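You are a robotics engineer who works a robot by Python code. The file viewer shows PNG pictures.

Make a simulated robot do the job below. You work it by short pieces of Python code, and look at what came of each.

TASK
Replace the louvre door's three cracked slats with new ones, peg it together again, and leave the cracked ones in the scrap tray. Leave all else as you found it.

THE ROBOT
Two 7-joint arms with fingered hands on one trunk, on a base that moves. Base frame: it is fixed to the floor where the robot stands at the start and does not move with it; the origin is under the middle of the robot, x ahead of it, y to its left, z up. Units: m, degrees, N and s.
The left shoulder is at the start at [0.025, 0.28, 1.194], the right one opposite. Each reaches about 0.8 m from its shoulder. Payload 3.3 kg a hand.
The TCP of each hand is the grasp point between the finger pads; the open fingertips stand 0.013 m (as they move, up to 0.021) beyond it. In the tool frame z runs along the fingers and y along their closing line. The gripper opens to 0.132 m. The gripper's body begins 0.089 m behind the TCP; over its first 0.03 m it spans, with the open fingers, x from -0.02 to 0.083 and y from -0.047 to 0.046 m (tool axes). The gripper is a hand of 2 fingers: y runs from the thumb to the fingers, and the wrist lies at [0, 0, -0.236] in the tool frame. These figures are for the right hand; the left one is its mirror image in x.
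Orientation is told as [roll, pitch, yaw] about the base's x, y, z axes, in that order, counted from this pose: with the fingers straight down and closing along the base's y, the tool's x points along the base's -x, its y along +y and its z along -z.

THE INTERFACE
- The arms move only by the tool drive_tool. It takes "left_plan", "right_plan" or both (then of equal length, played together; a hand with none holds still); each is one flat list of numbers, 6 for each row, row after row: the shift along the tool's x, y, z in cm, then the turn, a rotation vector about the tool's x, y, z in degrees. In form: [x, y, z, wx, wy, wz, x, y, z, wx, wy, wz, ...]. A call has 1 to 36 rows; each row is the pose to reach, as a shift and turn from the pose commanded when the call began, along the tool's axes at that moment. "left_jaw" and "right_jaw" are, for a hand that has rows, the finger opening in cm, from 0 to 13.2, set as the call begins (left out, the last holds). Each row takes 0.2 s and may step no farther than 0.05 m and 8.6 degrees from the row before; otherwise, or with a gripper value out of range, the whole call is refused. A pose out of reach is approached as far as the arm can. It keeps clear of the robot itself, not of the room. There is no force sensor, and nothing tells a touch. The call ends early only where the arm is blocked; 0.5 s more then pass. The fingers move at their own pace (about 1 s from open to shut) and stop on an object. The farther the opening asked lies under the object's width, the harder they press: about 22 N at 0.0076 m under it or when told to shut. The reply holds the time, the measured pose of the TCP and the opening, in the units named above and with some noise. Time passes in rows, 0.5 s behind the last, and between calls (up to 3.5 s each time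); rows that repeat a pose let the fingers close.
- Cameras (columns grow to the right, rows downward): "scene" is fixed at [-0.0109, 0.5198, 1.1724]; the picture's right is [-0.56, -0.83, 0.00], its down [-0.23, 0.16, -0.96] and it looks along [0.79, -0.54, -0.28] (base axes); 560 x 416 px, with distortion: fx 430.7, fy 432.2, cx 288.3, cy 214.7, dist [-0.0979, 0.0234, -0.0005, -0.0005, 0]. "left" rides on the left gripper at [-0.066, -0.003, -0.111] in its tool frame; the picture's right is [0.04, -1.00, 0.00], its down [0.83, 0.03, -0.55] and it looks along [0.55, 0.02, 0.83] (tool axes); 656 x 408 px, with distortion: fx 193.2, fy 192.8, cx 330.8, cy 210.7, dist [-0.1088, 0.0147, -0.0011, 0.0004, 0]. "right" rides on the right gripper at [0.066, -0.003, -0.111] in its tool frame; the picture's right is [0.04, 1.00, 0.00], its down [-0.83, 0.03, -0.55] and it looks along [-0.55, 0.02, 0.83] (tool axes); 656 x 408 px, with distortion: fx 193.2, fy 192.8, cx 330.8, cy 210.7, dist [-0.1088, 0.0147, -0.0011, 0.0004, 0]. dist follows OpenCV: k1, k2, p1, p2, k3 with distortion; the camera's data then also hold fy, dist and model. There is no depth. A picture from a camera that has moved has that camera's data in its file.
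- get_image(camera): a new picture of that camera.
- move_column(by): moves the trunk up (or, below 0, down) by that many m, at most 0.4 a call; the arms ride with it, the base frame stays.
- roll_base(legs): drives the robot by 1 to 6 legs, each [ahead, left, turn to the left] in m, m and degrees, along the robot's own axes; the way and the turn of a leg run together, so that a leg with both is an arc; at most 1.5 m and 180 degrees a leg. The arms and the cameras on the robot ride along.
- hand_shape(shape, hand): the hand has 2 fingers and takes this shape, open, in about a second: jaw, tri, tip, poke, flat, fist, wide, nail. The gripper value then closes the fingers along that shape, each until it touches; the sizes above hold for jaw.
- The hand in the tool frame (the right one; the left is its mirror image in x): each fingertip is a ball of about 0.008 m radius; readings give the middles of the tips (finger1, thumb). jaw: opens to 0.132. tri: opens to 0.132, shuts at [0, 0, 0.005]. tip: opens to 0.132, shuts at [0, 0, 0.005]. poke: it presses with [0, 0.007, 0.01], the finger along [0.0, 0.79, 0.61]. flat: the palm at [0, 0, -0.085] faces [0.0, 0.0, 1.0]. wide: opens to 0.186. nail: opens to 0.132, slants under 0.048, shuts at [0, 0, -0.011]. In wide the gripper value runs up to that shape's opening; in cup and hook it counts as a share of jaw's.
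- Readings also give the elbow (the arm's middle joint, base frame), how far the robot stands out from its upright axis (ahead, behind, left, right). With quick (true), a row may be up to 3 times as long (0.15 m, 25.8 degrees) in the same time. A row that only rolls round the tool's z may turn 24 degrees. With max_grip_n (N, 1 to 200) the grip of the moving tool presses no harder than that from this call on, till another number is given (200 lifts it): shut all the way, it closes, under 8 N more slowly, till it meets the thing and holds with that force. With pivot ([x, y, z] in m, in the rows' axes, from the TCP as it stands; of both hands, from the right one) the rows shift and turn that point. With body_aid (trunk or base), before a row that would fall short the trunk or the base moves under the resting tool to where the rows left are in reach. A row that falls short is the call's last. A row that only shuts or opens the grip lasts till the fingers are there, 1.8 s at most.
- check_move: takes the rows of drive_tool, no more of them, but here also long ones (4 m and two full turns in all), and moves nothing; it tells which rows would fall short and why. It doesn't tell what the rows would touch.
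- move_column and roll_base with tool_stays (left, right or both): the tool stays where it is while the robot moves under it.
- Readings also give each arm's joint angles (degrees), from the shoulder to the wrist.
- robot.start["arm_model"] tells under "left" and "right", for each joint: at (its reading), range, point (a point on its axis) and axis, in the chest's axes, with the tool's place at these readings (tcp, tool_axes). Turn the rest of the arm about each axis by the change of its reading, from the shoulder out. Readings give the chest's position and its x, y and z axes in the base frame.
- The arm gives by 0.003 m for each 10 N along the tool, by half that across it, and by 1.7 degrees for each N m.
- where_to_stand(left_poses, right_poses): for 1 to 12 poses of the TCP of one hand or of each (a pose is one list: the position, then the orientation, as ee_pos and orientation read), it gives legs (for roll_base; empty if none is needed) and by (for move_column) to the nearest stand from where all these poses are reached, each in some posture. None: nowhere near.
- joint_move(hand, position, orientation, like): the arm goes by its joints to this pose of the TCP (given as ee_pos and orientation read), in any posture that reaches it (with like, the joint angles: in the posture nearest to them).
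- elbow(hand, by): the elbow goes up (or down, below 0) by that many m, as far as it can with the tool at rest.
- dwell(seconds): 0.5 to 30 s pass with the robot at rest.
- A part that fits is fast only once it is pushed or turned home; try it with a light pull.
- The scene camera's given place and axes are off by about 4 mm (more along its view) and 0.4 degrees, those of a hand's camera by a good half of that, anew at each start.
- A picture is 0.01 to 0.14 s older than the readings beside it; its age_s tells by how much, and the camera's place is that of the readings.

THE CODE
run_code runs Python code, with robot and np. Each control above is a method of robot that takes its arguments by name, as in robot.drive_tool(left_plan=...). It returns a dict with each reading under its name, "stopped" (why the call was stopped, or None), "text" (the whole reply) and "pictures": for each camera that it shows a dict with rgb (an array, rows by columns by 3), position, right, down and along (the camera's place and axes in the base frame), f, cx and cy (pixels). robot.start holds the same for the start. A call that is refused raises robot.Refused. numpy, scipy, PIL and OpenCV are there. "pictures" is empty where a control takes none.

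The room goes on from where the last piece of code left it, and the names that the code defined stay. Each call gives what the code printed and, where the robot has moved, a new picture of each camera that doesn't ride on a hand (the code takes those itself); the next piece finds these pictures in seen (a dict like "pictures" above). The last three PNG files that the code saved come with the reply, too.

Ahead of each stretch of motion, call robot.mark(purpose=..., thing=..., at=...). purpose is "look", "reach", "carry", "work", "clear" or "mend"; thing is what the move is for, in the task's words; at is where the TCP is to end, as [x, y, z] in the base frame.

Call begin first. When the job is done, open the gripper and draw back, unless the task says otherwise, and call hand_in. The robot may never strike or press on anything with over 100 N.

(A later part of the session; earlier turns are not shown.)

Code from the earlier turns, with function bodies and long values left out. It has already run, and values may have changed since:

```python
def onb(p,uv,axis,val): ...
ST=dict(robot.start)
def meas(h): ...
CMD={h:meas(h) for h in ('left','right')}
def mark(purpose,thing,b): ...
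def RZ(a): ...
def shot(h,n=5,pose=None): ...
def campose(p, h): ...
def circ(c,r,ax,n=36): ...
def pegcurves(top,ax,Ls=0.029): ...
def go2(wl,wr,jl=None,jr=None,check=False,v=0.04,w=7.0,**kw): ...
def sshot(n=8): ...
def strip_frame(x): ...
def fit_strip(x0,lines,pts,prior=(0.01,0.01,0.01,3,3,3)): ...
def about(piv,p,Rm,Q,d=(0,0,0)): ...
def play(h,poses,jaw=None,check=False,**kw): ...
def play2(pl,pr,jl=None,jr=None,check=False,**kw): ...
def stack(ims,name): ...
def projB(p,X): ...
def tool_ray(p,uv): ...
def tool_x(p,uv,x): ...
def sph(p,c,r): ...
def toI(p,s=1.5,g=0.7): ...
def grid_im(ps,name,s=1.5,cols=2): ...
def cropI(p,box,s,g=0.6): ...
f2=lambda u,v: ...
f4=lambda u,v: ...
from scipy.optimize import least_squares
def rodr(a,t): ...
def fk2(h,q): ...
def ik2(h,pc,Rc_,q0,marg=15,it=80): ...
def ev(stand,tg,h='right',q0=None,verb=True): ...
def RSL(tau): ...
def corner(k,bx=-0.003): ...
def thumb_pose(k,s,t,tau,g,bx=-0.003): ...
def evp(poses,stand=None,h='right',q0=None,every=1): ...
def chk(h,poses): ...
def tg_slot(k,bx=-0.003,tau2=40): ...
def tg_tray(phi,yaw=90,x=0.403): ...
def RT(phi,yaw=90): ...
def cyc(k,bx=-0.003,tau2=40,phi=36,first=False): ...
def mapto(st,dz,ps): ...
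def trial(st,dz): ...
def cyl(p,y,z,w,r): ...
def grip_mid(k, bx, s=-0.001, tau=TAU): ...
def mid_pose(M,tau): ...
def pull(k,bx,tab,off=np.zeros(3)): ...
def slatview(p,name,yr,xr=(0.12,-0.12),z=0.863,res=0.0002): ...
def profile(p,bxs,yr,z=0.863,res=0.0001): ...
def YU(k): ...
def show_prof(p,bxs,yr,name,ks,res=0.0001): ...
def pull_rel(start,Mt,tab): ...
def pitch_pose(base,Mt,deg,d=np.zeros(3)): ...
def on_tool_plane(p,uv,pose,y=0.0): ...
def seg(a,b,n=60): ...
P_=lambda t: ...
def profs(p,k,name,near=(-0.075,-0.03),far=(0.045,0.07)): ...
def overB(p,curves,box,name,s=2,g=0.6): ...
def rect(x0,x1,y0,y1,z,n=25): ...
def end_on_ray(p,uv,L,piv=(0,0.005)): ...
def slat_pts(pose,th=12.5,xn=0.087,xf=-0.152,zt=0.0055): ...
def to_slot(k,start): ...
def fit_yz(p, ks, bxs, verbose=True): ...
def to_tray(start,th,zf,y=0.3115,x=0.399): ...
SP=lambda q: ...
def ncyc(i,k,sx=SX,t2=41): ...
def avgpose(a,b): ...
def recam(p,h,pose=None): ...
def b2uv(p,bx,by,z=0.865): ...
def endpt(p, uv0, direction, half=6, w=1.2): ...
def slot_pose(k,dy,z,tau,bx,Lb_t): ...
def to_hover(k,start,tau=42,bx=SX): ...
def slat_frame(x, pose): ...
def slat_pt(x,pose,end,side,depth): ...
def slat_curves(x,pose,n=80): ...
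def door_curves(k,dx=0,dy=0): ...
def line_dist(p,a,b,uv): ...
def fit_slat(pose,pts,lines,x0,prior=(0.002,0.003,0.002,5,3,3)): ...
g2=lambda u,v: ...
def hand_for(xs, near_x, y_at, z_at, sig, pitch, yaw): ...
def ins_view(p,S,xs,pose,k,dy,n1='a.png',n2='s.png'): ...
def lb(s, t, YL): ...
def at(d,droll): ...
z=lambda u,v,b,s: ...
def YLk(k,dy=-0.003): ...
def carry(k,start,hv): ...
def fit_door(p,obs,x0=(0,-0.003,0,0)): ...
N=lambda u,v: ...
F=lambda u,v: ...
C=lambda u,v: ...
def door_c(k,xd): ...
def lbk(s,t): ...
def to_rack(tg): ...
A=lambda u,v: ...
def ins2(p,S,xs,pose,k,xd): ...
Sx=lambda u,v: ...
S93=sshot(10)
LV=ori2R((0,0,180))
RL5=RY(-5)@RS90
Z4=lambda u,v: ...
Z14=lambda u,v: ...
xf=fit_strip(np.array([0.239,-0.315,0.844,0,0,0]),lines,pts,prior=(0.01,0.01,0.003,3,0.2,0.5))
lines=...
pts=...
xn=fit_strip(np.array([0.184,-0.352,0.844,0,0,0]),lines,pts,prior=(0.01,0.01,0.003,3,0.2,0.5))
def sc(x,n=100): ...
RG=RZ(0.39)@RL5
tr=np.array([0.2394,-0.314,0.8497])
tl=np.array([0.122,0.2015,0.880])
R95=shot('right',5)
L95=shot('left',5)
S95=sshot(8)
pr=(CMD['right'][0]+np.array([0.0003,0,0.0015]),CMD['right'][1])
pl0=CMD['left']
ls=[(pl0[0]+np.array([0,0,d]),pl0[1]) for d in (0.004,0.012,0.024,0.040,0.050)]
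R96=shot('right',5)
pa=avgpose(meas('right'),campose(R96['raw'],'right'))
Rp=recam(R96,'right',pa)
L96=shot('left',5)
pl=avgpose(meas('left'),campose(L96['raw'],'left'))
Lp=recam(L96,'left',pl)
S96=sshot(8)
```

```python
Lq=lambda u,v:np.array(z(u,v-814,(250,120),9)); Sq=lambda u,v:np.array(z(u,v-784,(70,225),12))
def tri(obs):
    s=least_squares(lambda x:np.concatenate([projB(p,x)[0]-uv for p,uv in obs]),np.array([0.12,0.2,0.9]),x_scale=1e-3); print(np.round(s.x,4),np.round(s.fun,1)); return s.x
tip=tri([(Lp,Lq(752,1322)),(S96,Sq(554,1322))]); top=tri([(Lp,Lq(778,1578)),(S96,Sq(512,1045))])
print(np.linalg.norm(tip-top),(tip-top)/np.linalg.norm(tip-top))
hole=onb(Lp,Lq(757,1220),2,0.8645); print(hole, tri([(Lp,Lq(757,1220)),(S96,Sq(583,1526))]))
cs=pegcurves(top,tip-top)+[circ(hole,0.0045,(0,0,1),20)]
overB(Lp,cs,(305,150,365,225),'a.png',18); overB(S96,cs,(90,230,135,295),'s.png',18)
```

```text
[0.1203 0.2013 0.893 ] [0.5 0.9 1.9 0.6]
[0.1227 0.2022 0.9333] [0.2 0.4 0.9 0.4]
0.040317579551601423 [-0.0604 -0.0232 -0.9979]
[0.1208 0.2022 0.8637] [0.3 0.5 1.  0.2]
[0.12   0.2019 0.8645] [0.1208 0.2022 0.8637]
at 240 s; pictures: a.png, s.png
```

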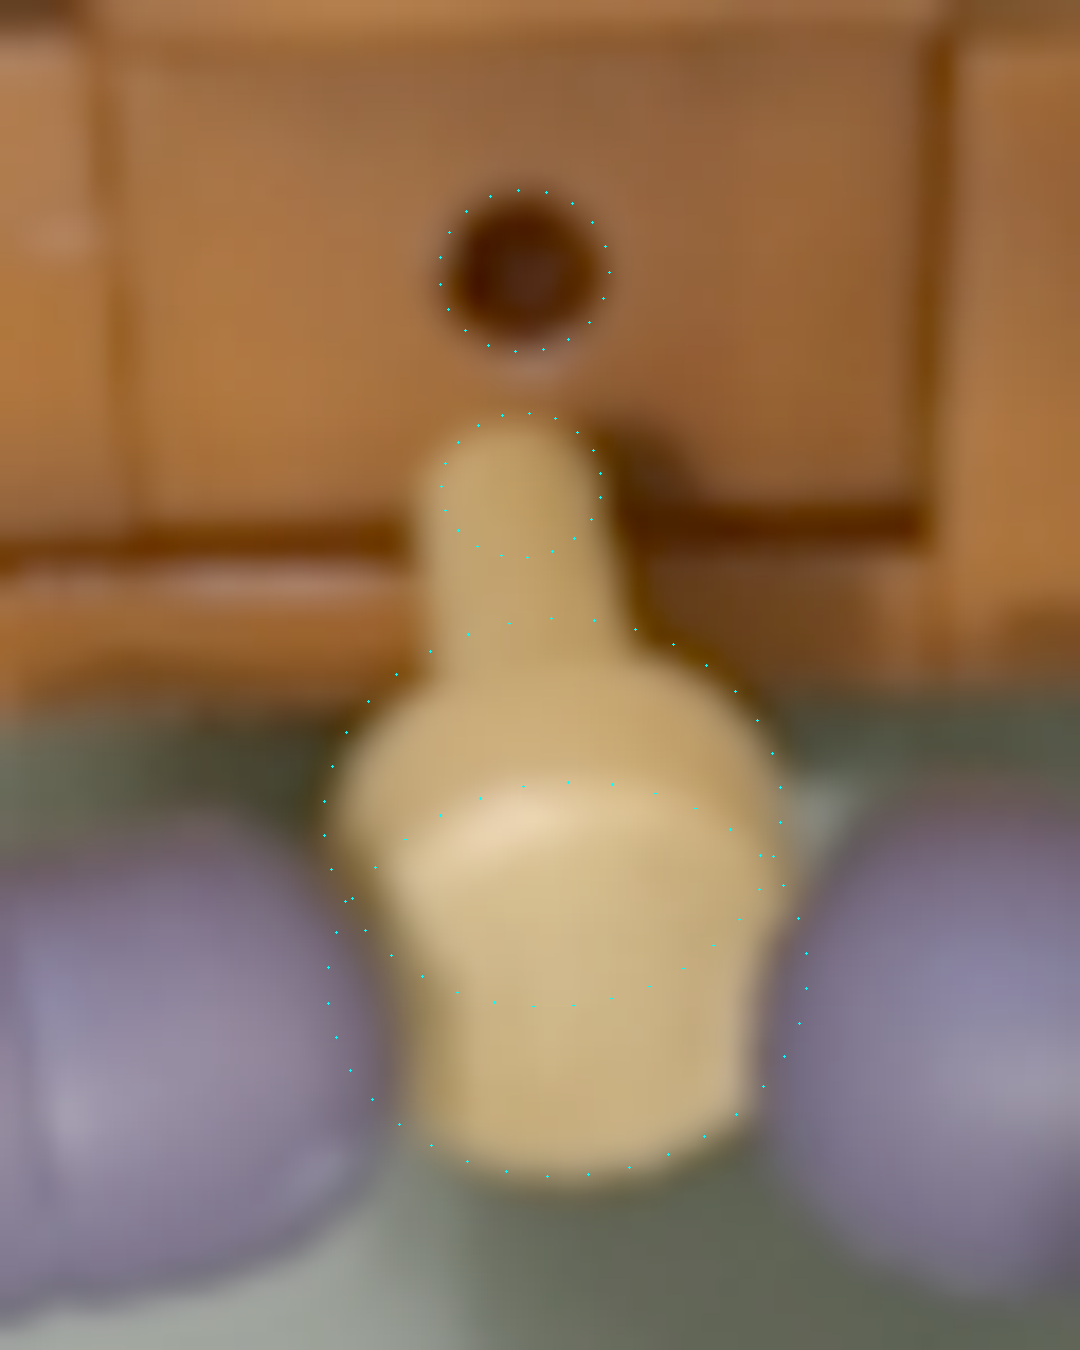

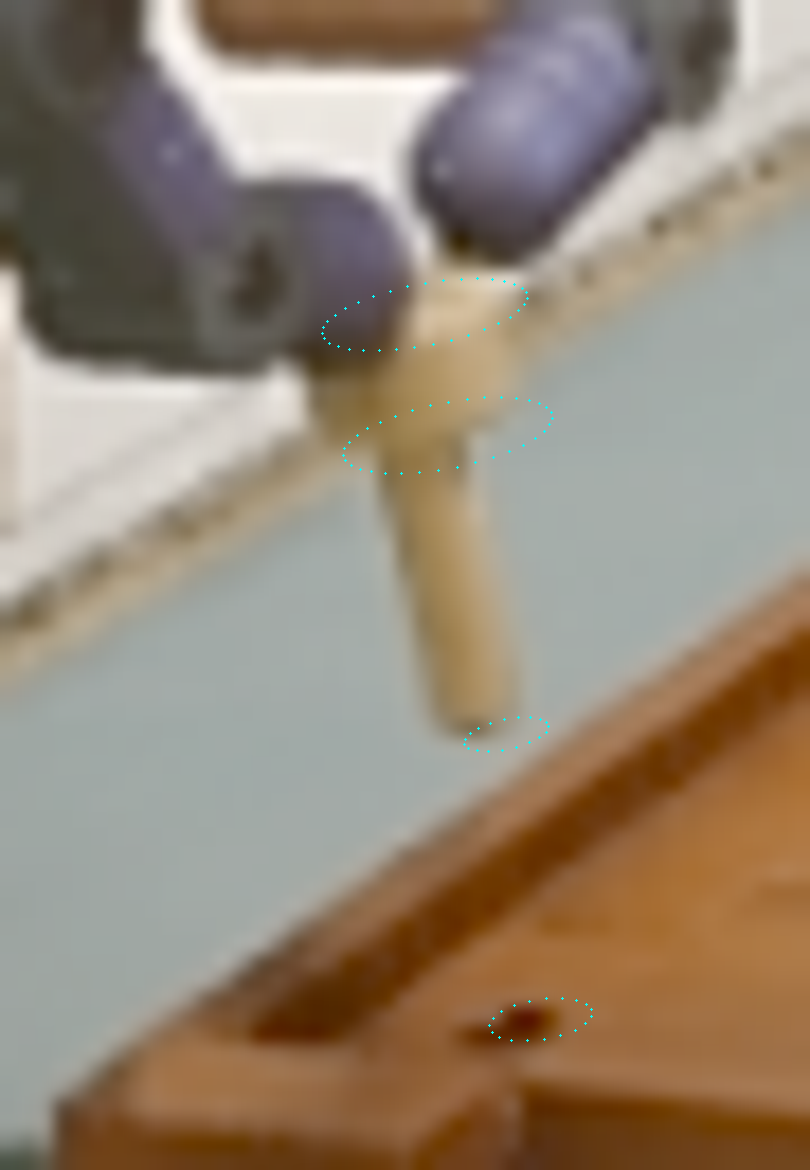

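```python
print(ST['left_fingertips'])
tipT=pl[1].T@(tip-pl[0]); print(tipT)
p,Rr=CMD['left']
mark('mend','far left peg',p+np.array([0,0.0007,-0.040]))
play('left',[(p+np.array([0,0.0007,d]),Rr) for d in (-0.010,-0.021,-0.026)])
L97=shot('left',3); pl=avgpose(meas('left'),campose(L97['raw'],'left')); Lp=recam(L97,'left',pl); S97=sshot(3)
t_=pl[0]+pl[1]@tipT; print(t_,hole)
cs=[circ(t_,0.0037,(0,0,1),20),circ(hole,0.0045,(0,0,1),20)]
overB(Lp,cs,(305,140,365,215),'a.png',18); cropI(S97,(90,240,135,305),18).save('s.png')
```

```text
[[-0.0004, 0.0124, -0.01], [0.0007, -0.016, -0.0115]]
[-0.0008 -0.0004  0.0362]
t=240.7 left tcp [0.1218 0.2016 0.9034] ori [  -0.3   -0.3 -179.6] err mm [-0.2 -0.6 -0.6] deg [0.3 0.3 0.3] grip 0.0095 q [98.6, -0.9, -126.2, 53.0, -64.4, 27.2, 50.4] chest z 1.2443  
[0.1206 0.2021 0.8674] [0.12   0.2019 0.8645]
at 241 s; pictures: scene, a.png, s.png
```

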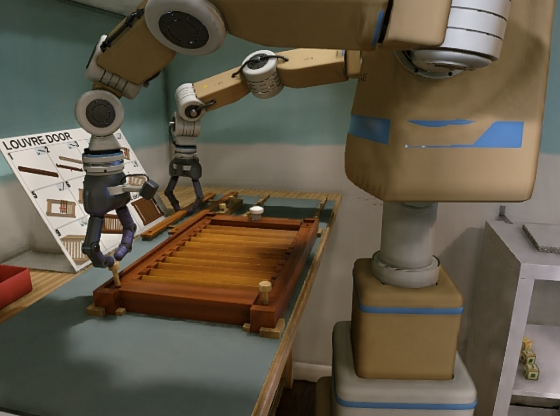

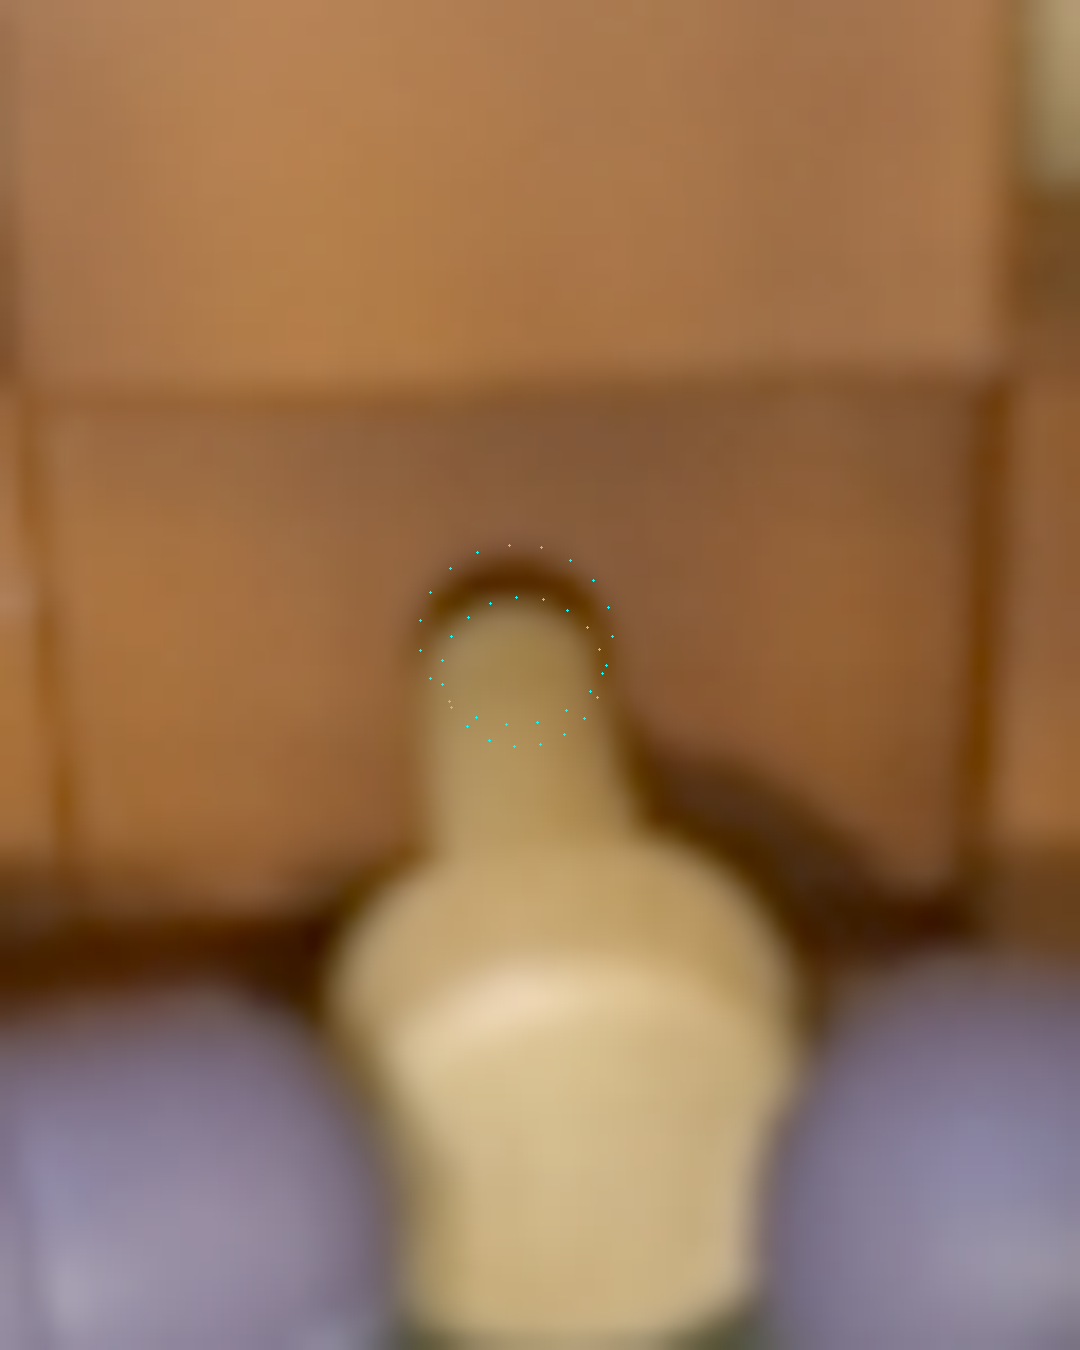

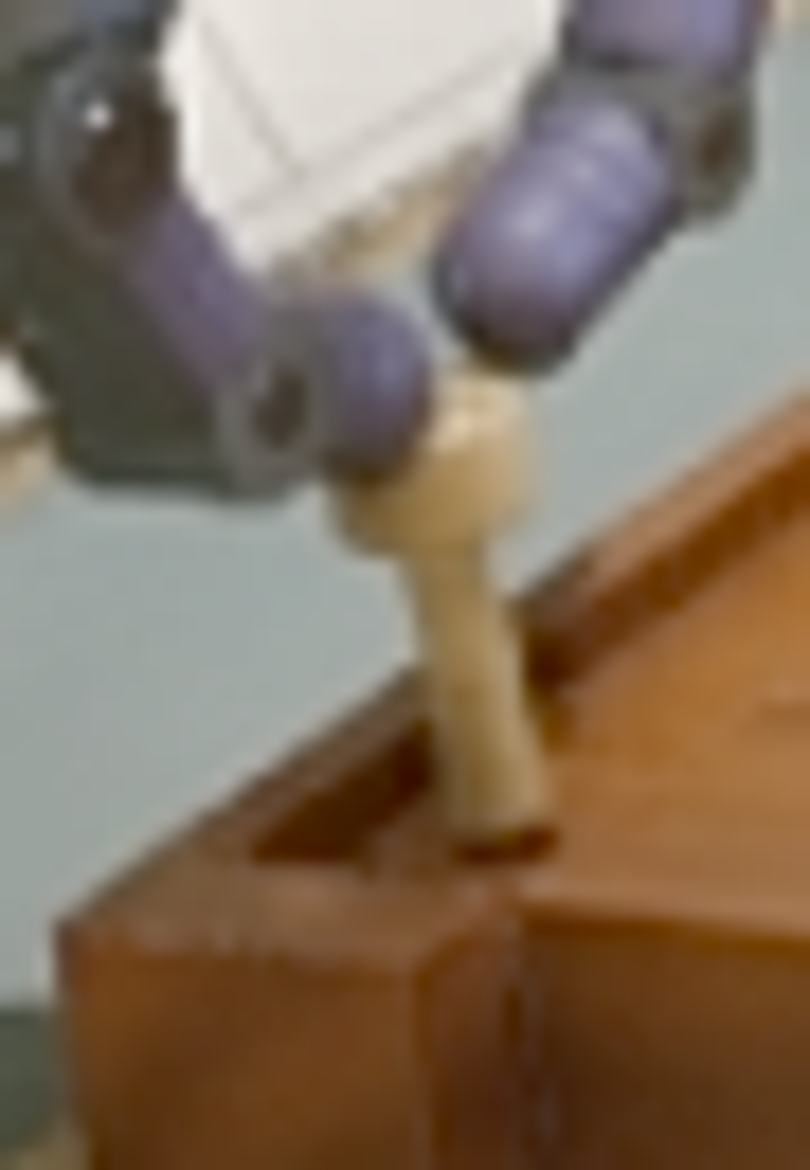

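```python
p,Rr=CMD['left']
play('left',[(p+np.array([0,0,d]),Rr) for d in (-0.005,-0.011)])
q=np.array([p[0]+0.0004,p[1],0.8758])
play('left',[CMD['left'],(0.5*(q+CMD['left'][0]),Rr),(q,Rr)],jaw=2.7)
L98=shot('left',5); pl=avgpose(meas('left'),campose(L98['raw'],'left')); Lp=recam(L98,'left',pl); S98=sshot(8); print(pl[0],ST['left_fingertips'])
overB(Lp,pegcurves(np.array([0.1215,0.2018,0.8935]),(0,0,-1)),(280,160,390,240),'a.png',14); cropI(S98,(85,245,140,305),18).save('s.png')
```

```text
t=241.6 left tcp [0.1222 0.2023 0.8947] ori [  -0.3   -0.2 -179.6] err mm [0.2 0.1 1.7] deg [0.3 0.2 0.3] grip 0.0108 q [97.4, -1.1, -126.5, 52.2, -63.6, 26.7, 50.2] chest z 1.2444  
t=243.4 left tcp [0.1217 0.2013 0.8753] ori [  -0.3   -0.4 -179.6] err mm [-0.7 -0.9 -0.5] deg [0.3 0.4 0.3] grip 0.0251 q [94.8, -2.1, -127.5, 49.8, -62.2, 26.3, 49.8] chest z 1.2443  
[0.1216 0.2009 0.8745] [[-0.0004, 0.0213, -0.0112], [-0.0003, -0.022, -0.0116]]
at 243 s; pictures: scene, a.png, s.png
```

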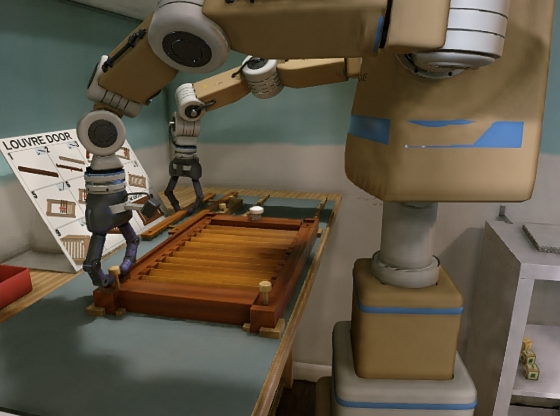

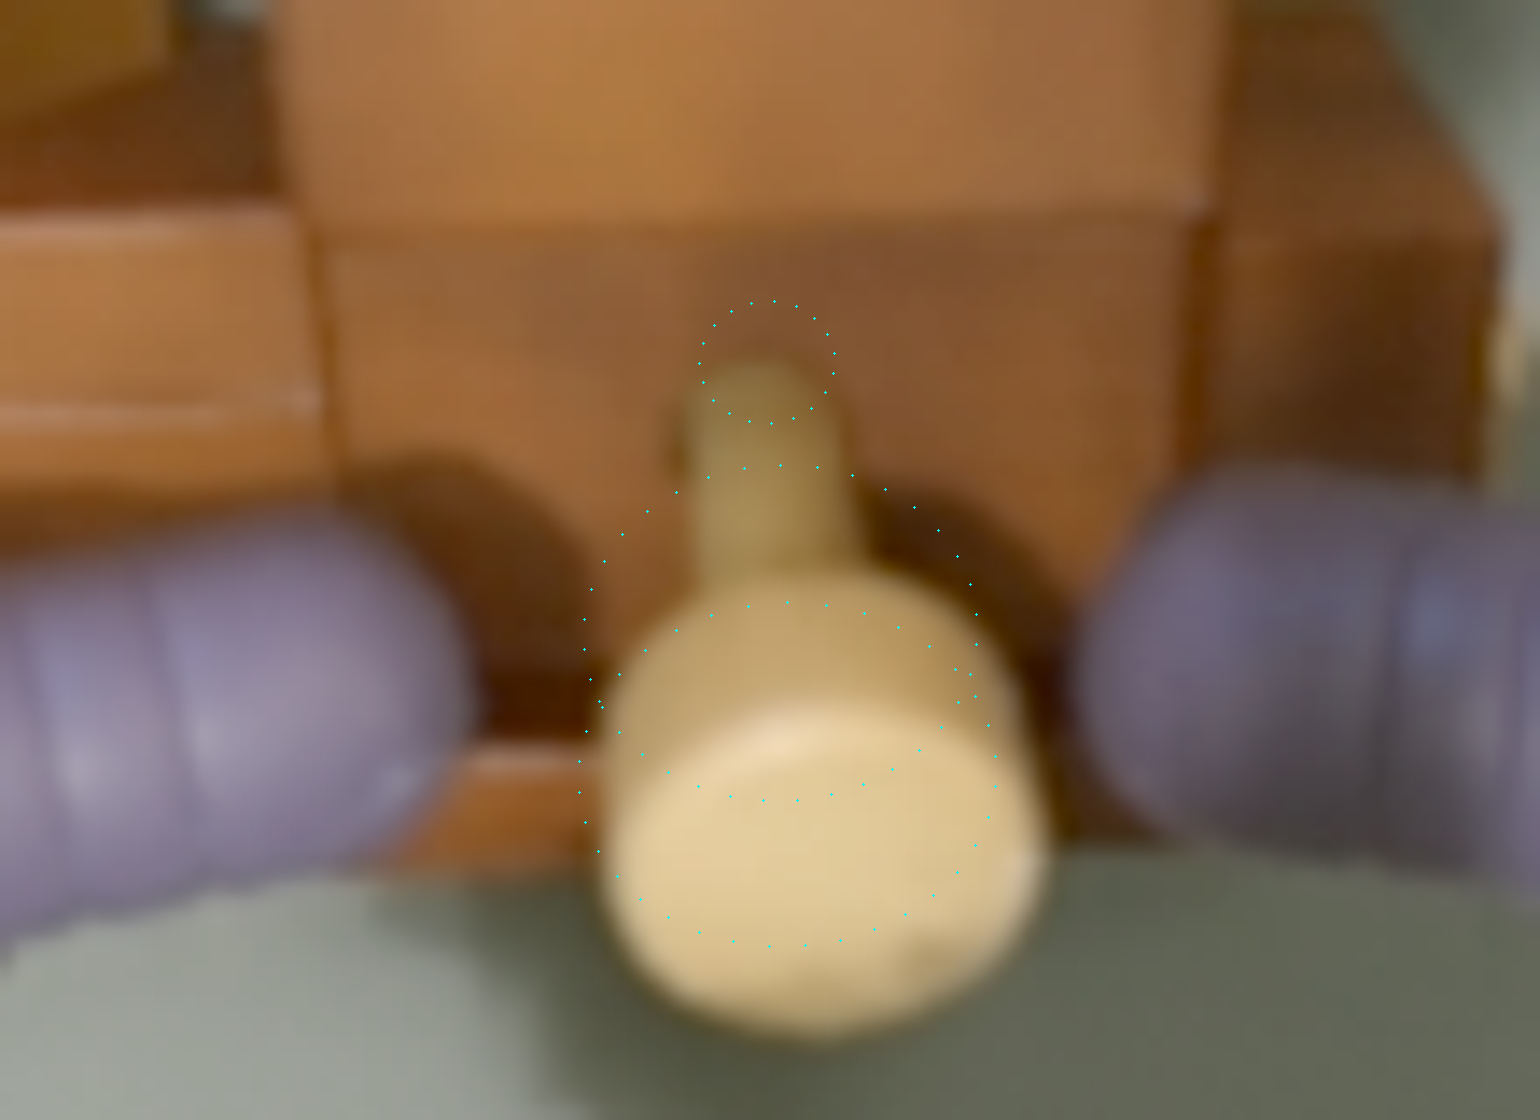

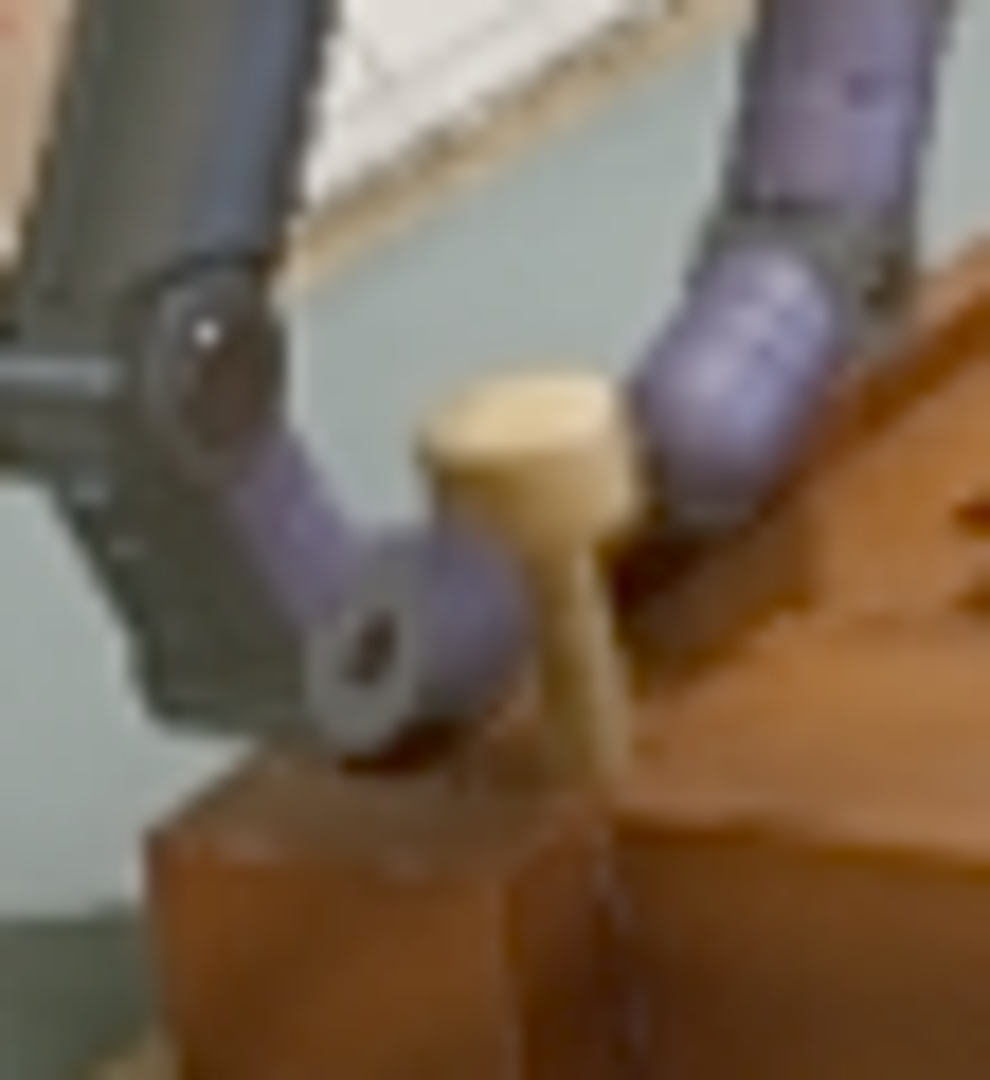

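```python
top=tri([(Lp,np.array(z(822,868,(280,160),14))),(S98,np.array(z(525,425,(85,245),18)))])
base=onb(Lp,np.array(z(762,425,(280,160),14)),2,0.8645); print(base)
for zt in (0.8955,0.897,0.8985):
    t=onb(Lp,np.array(z(822,868,(280,160),14)),2,zt); c=projB(Lp,circ(t,0.009,base-t)); print(zt,t,(c[:,0].max()-c[:,0].min())*14)
ax=base-top; ax/=np.linalg.norm(ax); print(ax, top+0.006*ax)
print(pl[0]+pl[1]@np.array([0,-0.0004,-0.0113]))
overB(Lp,pegcurves(top,ax),(280,160,390,240),'a.png',14)
```

```text
[0.1244 0.2032 0.8956] [0.1 0.4 0.9 0.5]
[0.1192 0.2013 0.8645]
0.8955 [0.1242 0.2031 0.8955] 426.4965668659463
0.897 [0.1231 0.2031 0.897 ] 433.6718030777271
0.8985 [0.122  0.203  0.8985] 441.0769628586353
[-0.1653 -0.0586 -0.9845] [0.1234 0.2028 0.8897]
[0.1216 0.2013 0.8858]
at 243 s; pictures: a.png
```

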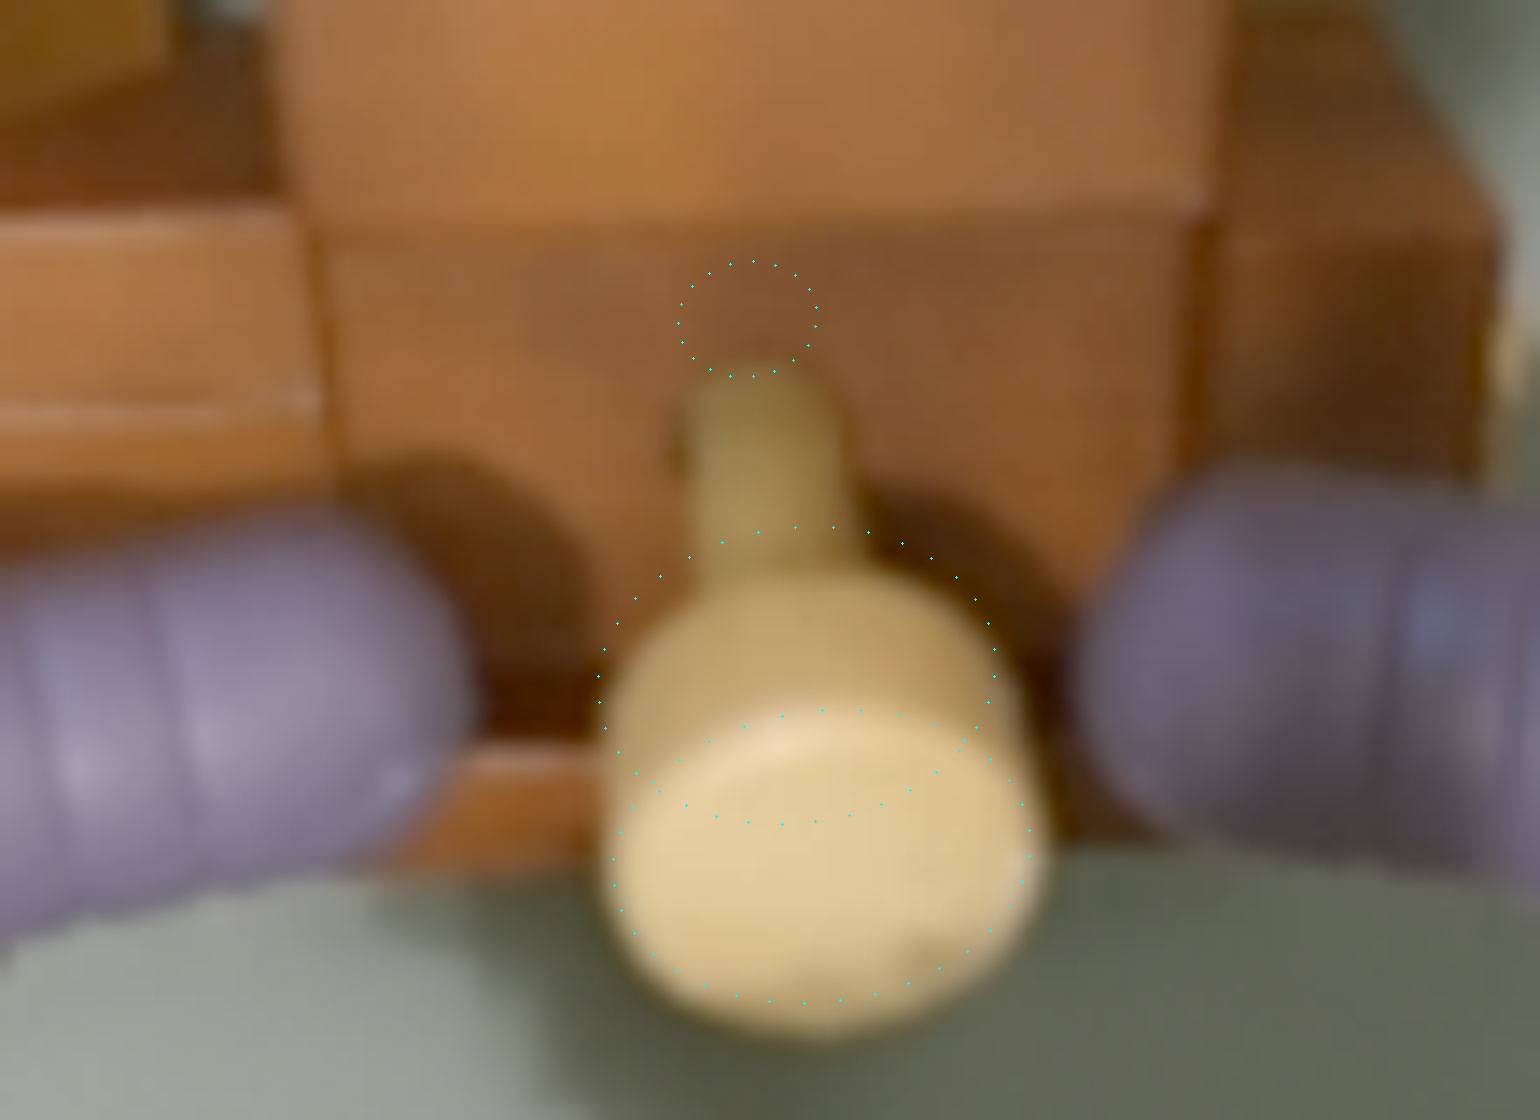

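```python
p,Rr=CMD['left']; q=p+np.array([0.0011,0.0010,0.0048])
play('left',[(q,Rr)]); print(meas('left')[0])
play('left',[(q,Rr)]*2,jaw=0,max_grip_n=15)
L99=shot('left',4); pl=avgpose(meas('left'),campose(L99['raw'],'left')); Lp=recam(L99,'left',pl); S99=sshot(6); print(pl[0],ST['left_fingertips'])
cropI(Lp,(280,160,390,240),14).save('a.png'); cropI(S99,(85,245,140,305),18).save('s.png')
```

```text
t=244.0 left tcp [0.1238 0.2036 0.8804] ori [  -0.3   -0.3 -179.6] err mm [ 0.3  0.4 -0.2] deg [0.3 0.3 0.3] grip 0.0251 q [95.4, -1.7, -127.3, 50.1, -62.6, 26.5, 49.6] chest z 1.2443  
[0.1238 0.2036 0.8804]
t=245.4 left tcp [0.1236 0.2036 0.8799] ori [  -0.3   -0.3 -179.6] err mm [ 0.1  0.4 -0.7] deg [0.3 0.3 0.3] grip 0.013 q [95.3, -1.7, -127.3, 50.1, -62.6, 26.4, 49.6] chest z 1.2443  
[0.1233 0.2034 0.8797] [[-0.0002, 0.0146, -0.0122], [-0.0004, -0.0146, -0.0121]]
at 245 s; pictures: scene, a.png, s.png
```

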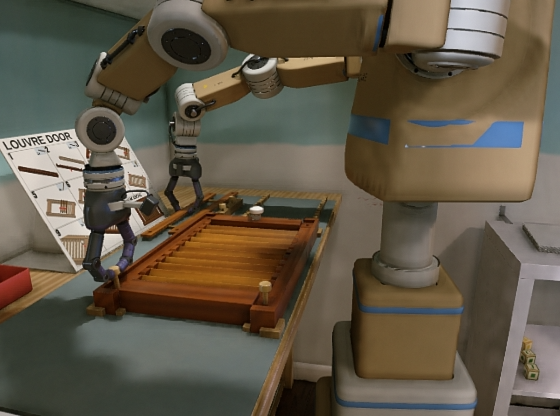

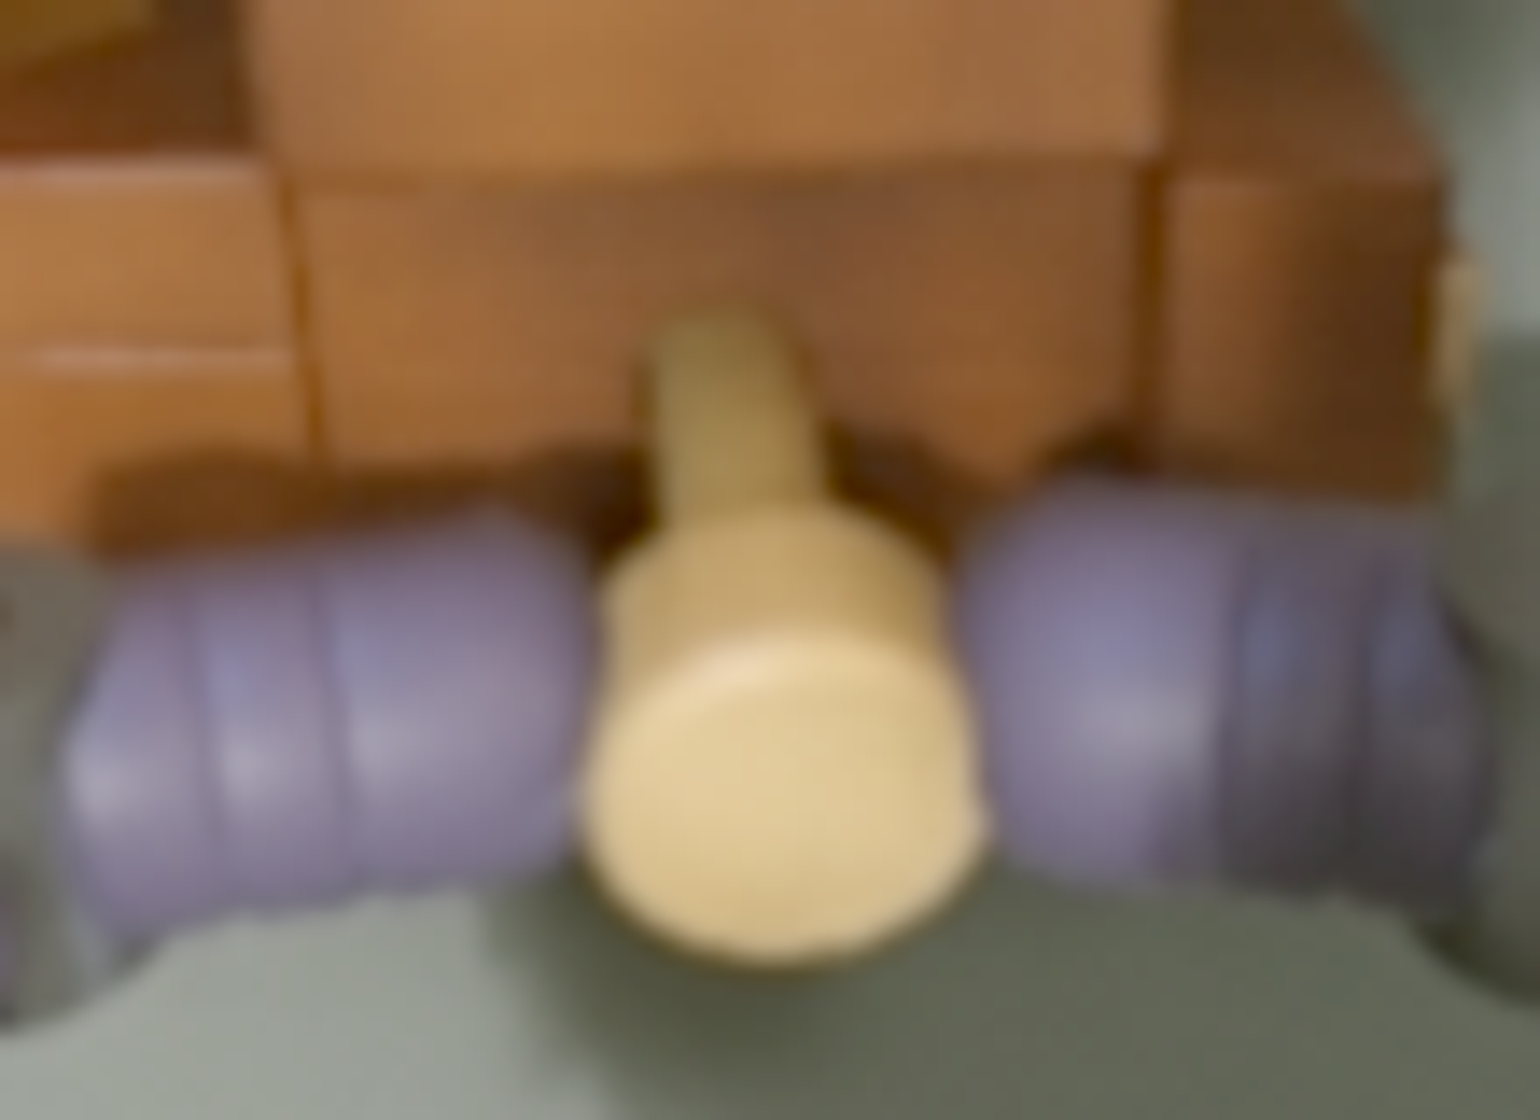

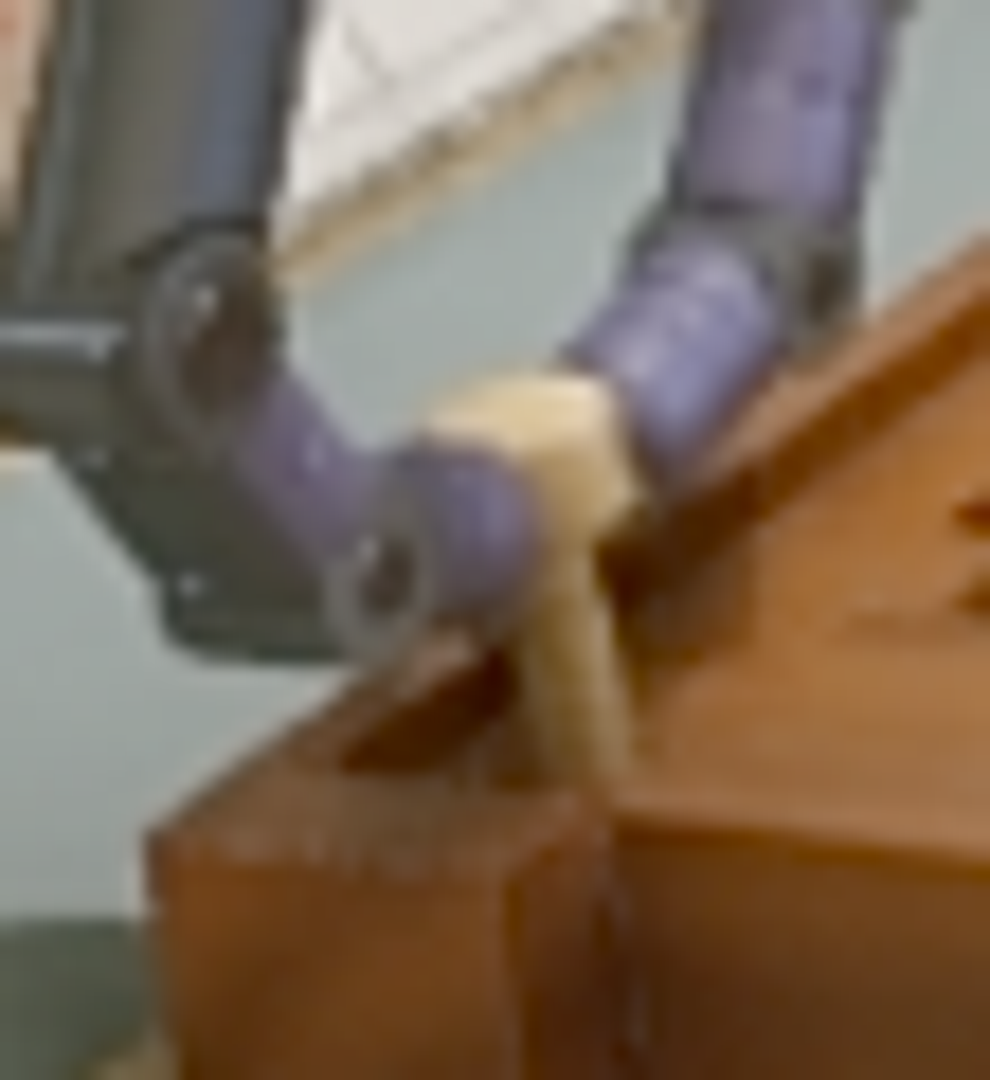

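```python
p,Rr=CMD['left']; o=np.array([-0.0027,-0.0014,0])
ls=[(p+o*0.7+np.array([0,0,0.001]),Rr)]+[(p+o+np.array([0,0,d]),Rr) for d in (0.004,0.012,0.026,0.046,0.06,0.065)]
pr,Rg=CMD['right']; pr=pr+np.array([0.001,0.0003,-0.0025]); CMD['right']=(pr,Rg)
rs=[(pr+np.array([0,0,d]),Rg) for d in (0.0,0.003,0.009,0.018,0.030,0.040,0.044)]
mark('carry','far cover strip',np.array([0.122,0.0,0.885]))
play2(ls,rs)
R100=shot('right',5); pa=avgpose(meas('right'),campose(R100['raw'],'right')); Rp=recam(R100,'right',pa)
L100=shot('left',5); pl=avgpose(meas('left'),campose(L100['raw'],'left')); Lp=recam(L100,'left',pl); S100=sshot(8)
print(pa[0],pl[0],ST['right_fingertips'])
def in_hand(x,pose):
    c,R=strip_frame(x); return pose[1].T@(c-pose[0]),pose[1].T@R
def scp(cR,n=100):
    c,R=cR; return [seg(c+R@[s*0.013,-0.22,0],c+R@[s*0.013,0.22,0],n) for s in (-1,1)]+[seg(c+R@[-0.013,s*0.22,0],c+R@[0.013,s*0.22,0],8) for s in (-1,1)]+[circ(c+R@[0,s*0.2005,0],0.0045,R[:,2],14) for s in (-1,1)]
HS=in_hand(xf,(np.array([0.24,-0.3139,0.8485]),pa[1])); cur=lambda pose:(pose[0]+pose[1]@HS[0],pose[1]@HS[1])
overB(Rp,scp(cur(pa)),(240,0,420,340),'a.png',5)
cropI(Lp,(250,120,410,230),9).save('b.png')
overB(S100,scp(cur(pa)),(75,160,245,290),'s.png',10)
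```

```text
t=247.4 left tcp [0.1212 0.2002 0.947 ] ori [  -0.3   -0.3 -179.6] err mm [ 0.4 -1.6  1.4] deg [0.3 0.3 0.3] grip 0.0121 q [103.8, 0.3, -123.1, 56.0, -69.1, 28.7, 49.9] chest z 1.2443  
t=247.4 right tcp [ 0.2403 -0.3141  0.8929] ori [-4.9 -0.1 90.2] err mm [-0.4 -0.4  0.2] deg [ 0.1  0.1 -0.2] grip 0.0235 q [94.9, 19.4, -130.8, 39.9, -60.3, 29.2, -53.8] chest z 1.2443  
[ 0.2392 -0.3146  0.8937] [0.1203 0.2002 0.9467] [[0.0, 0.0178, 0.0047], [0.0001, -0.0195, 0.0035]]
at 247 s; pictures: scene, a.png, b.png, s.png
```

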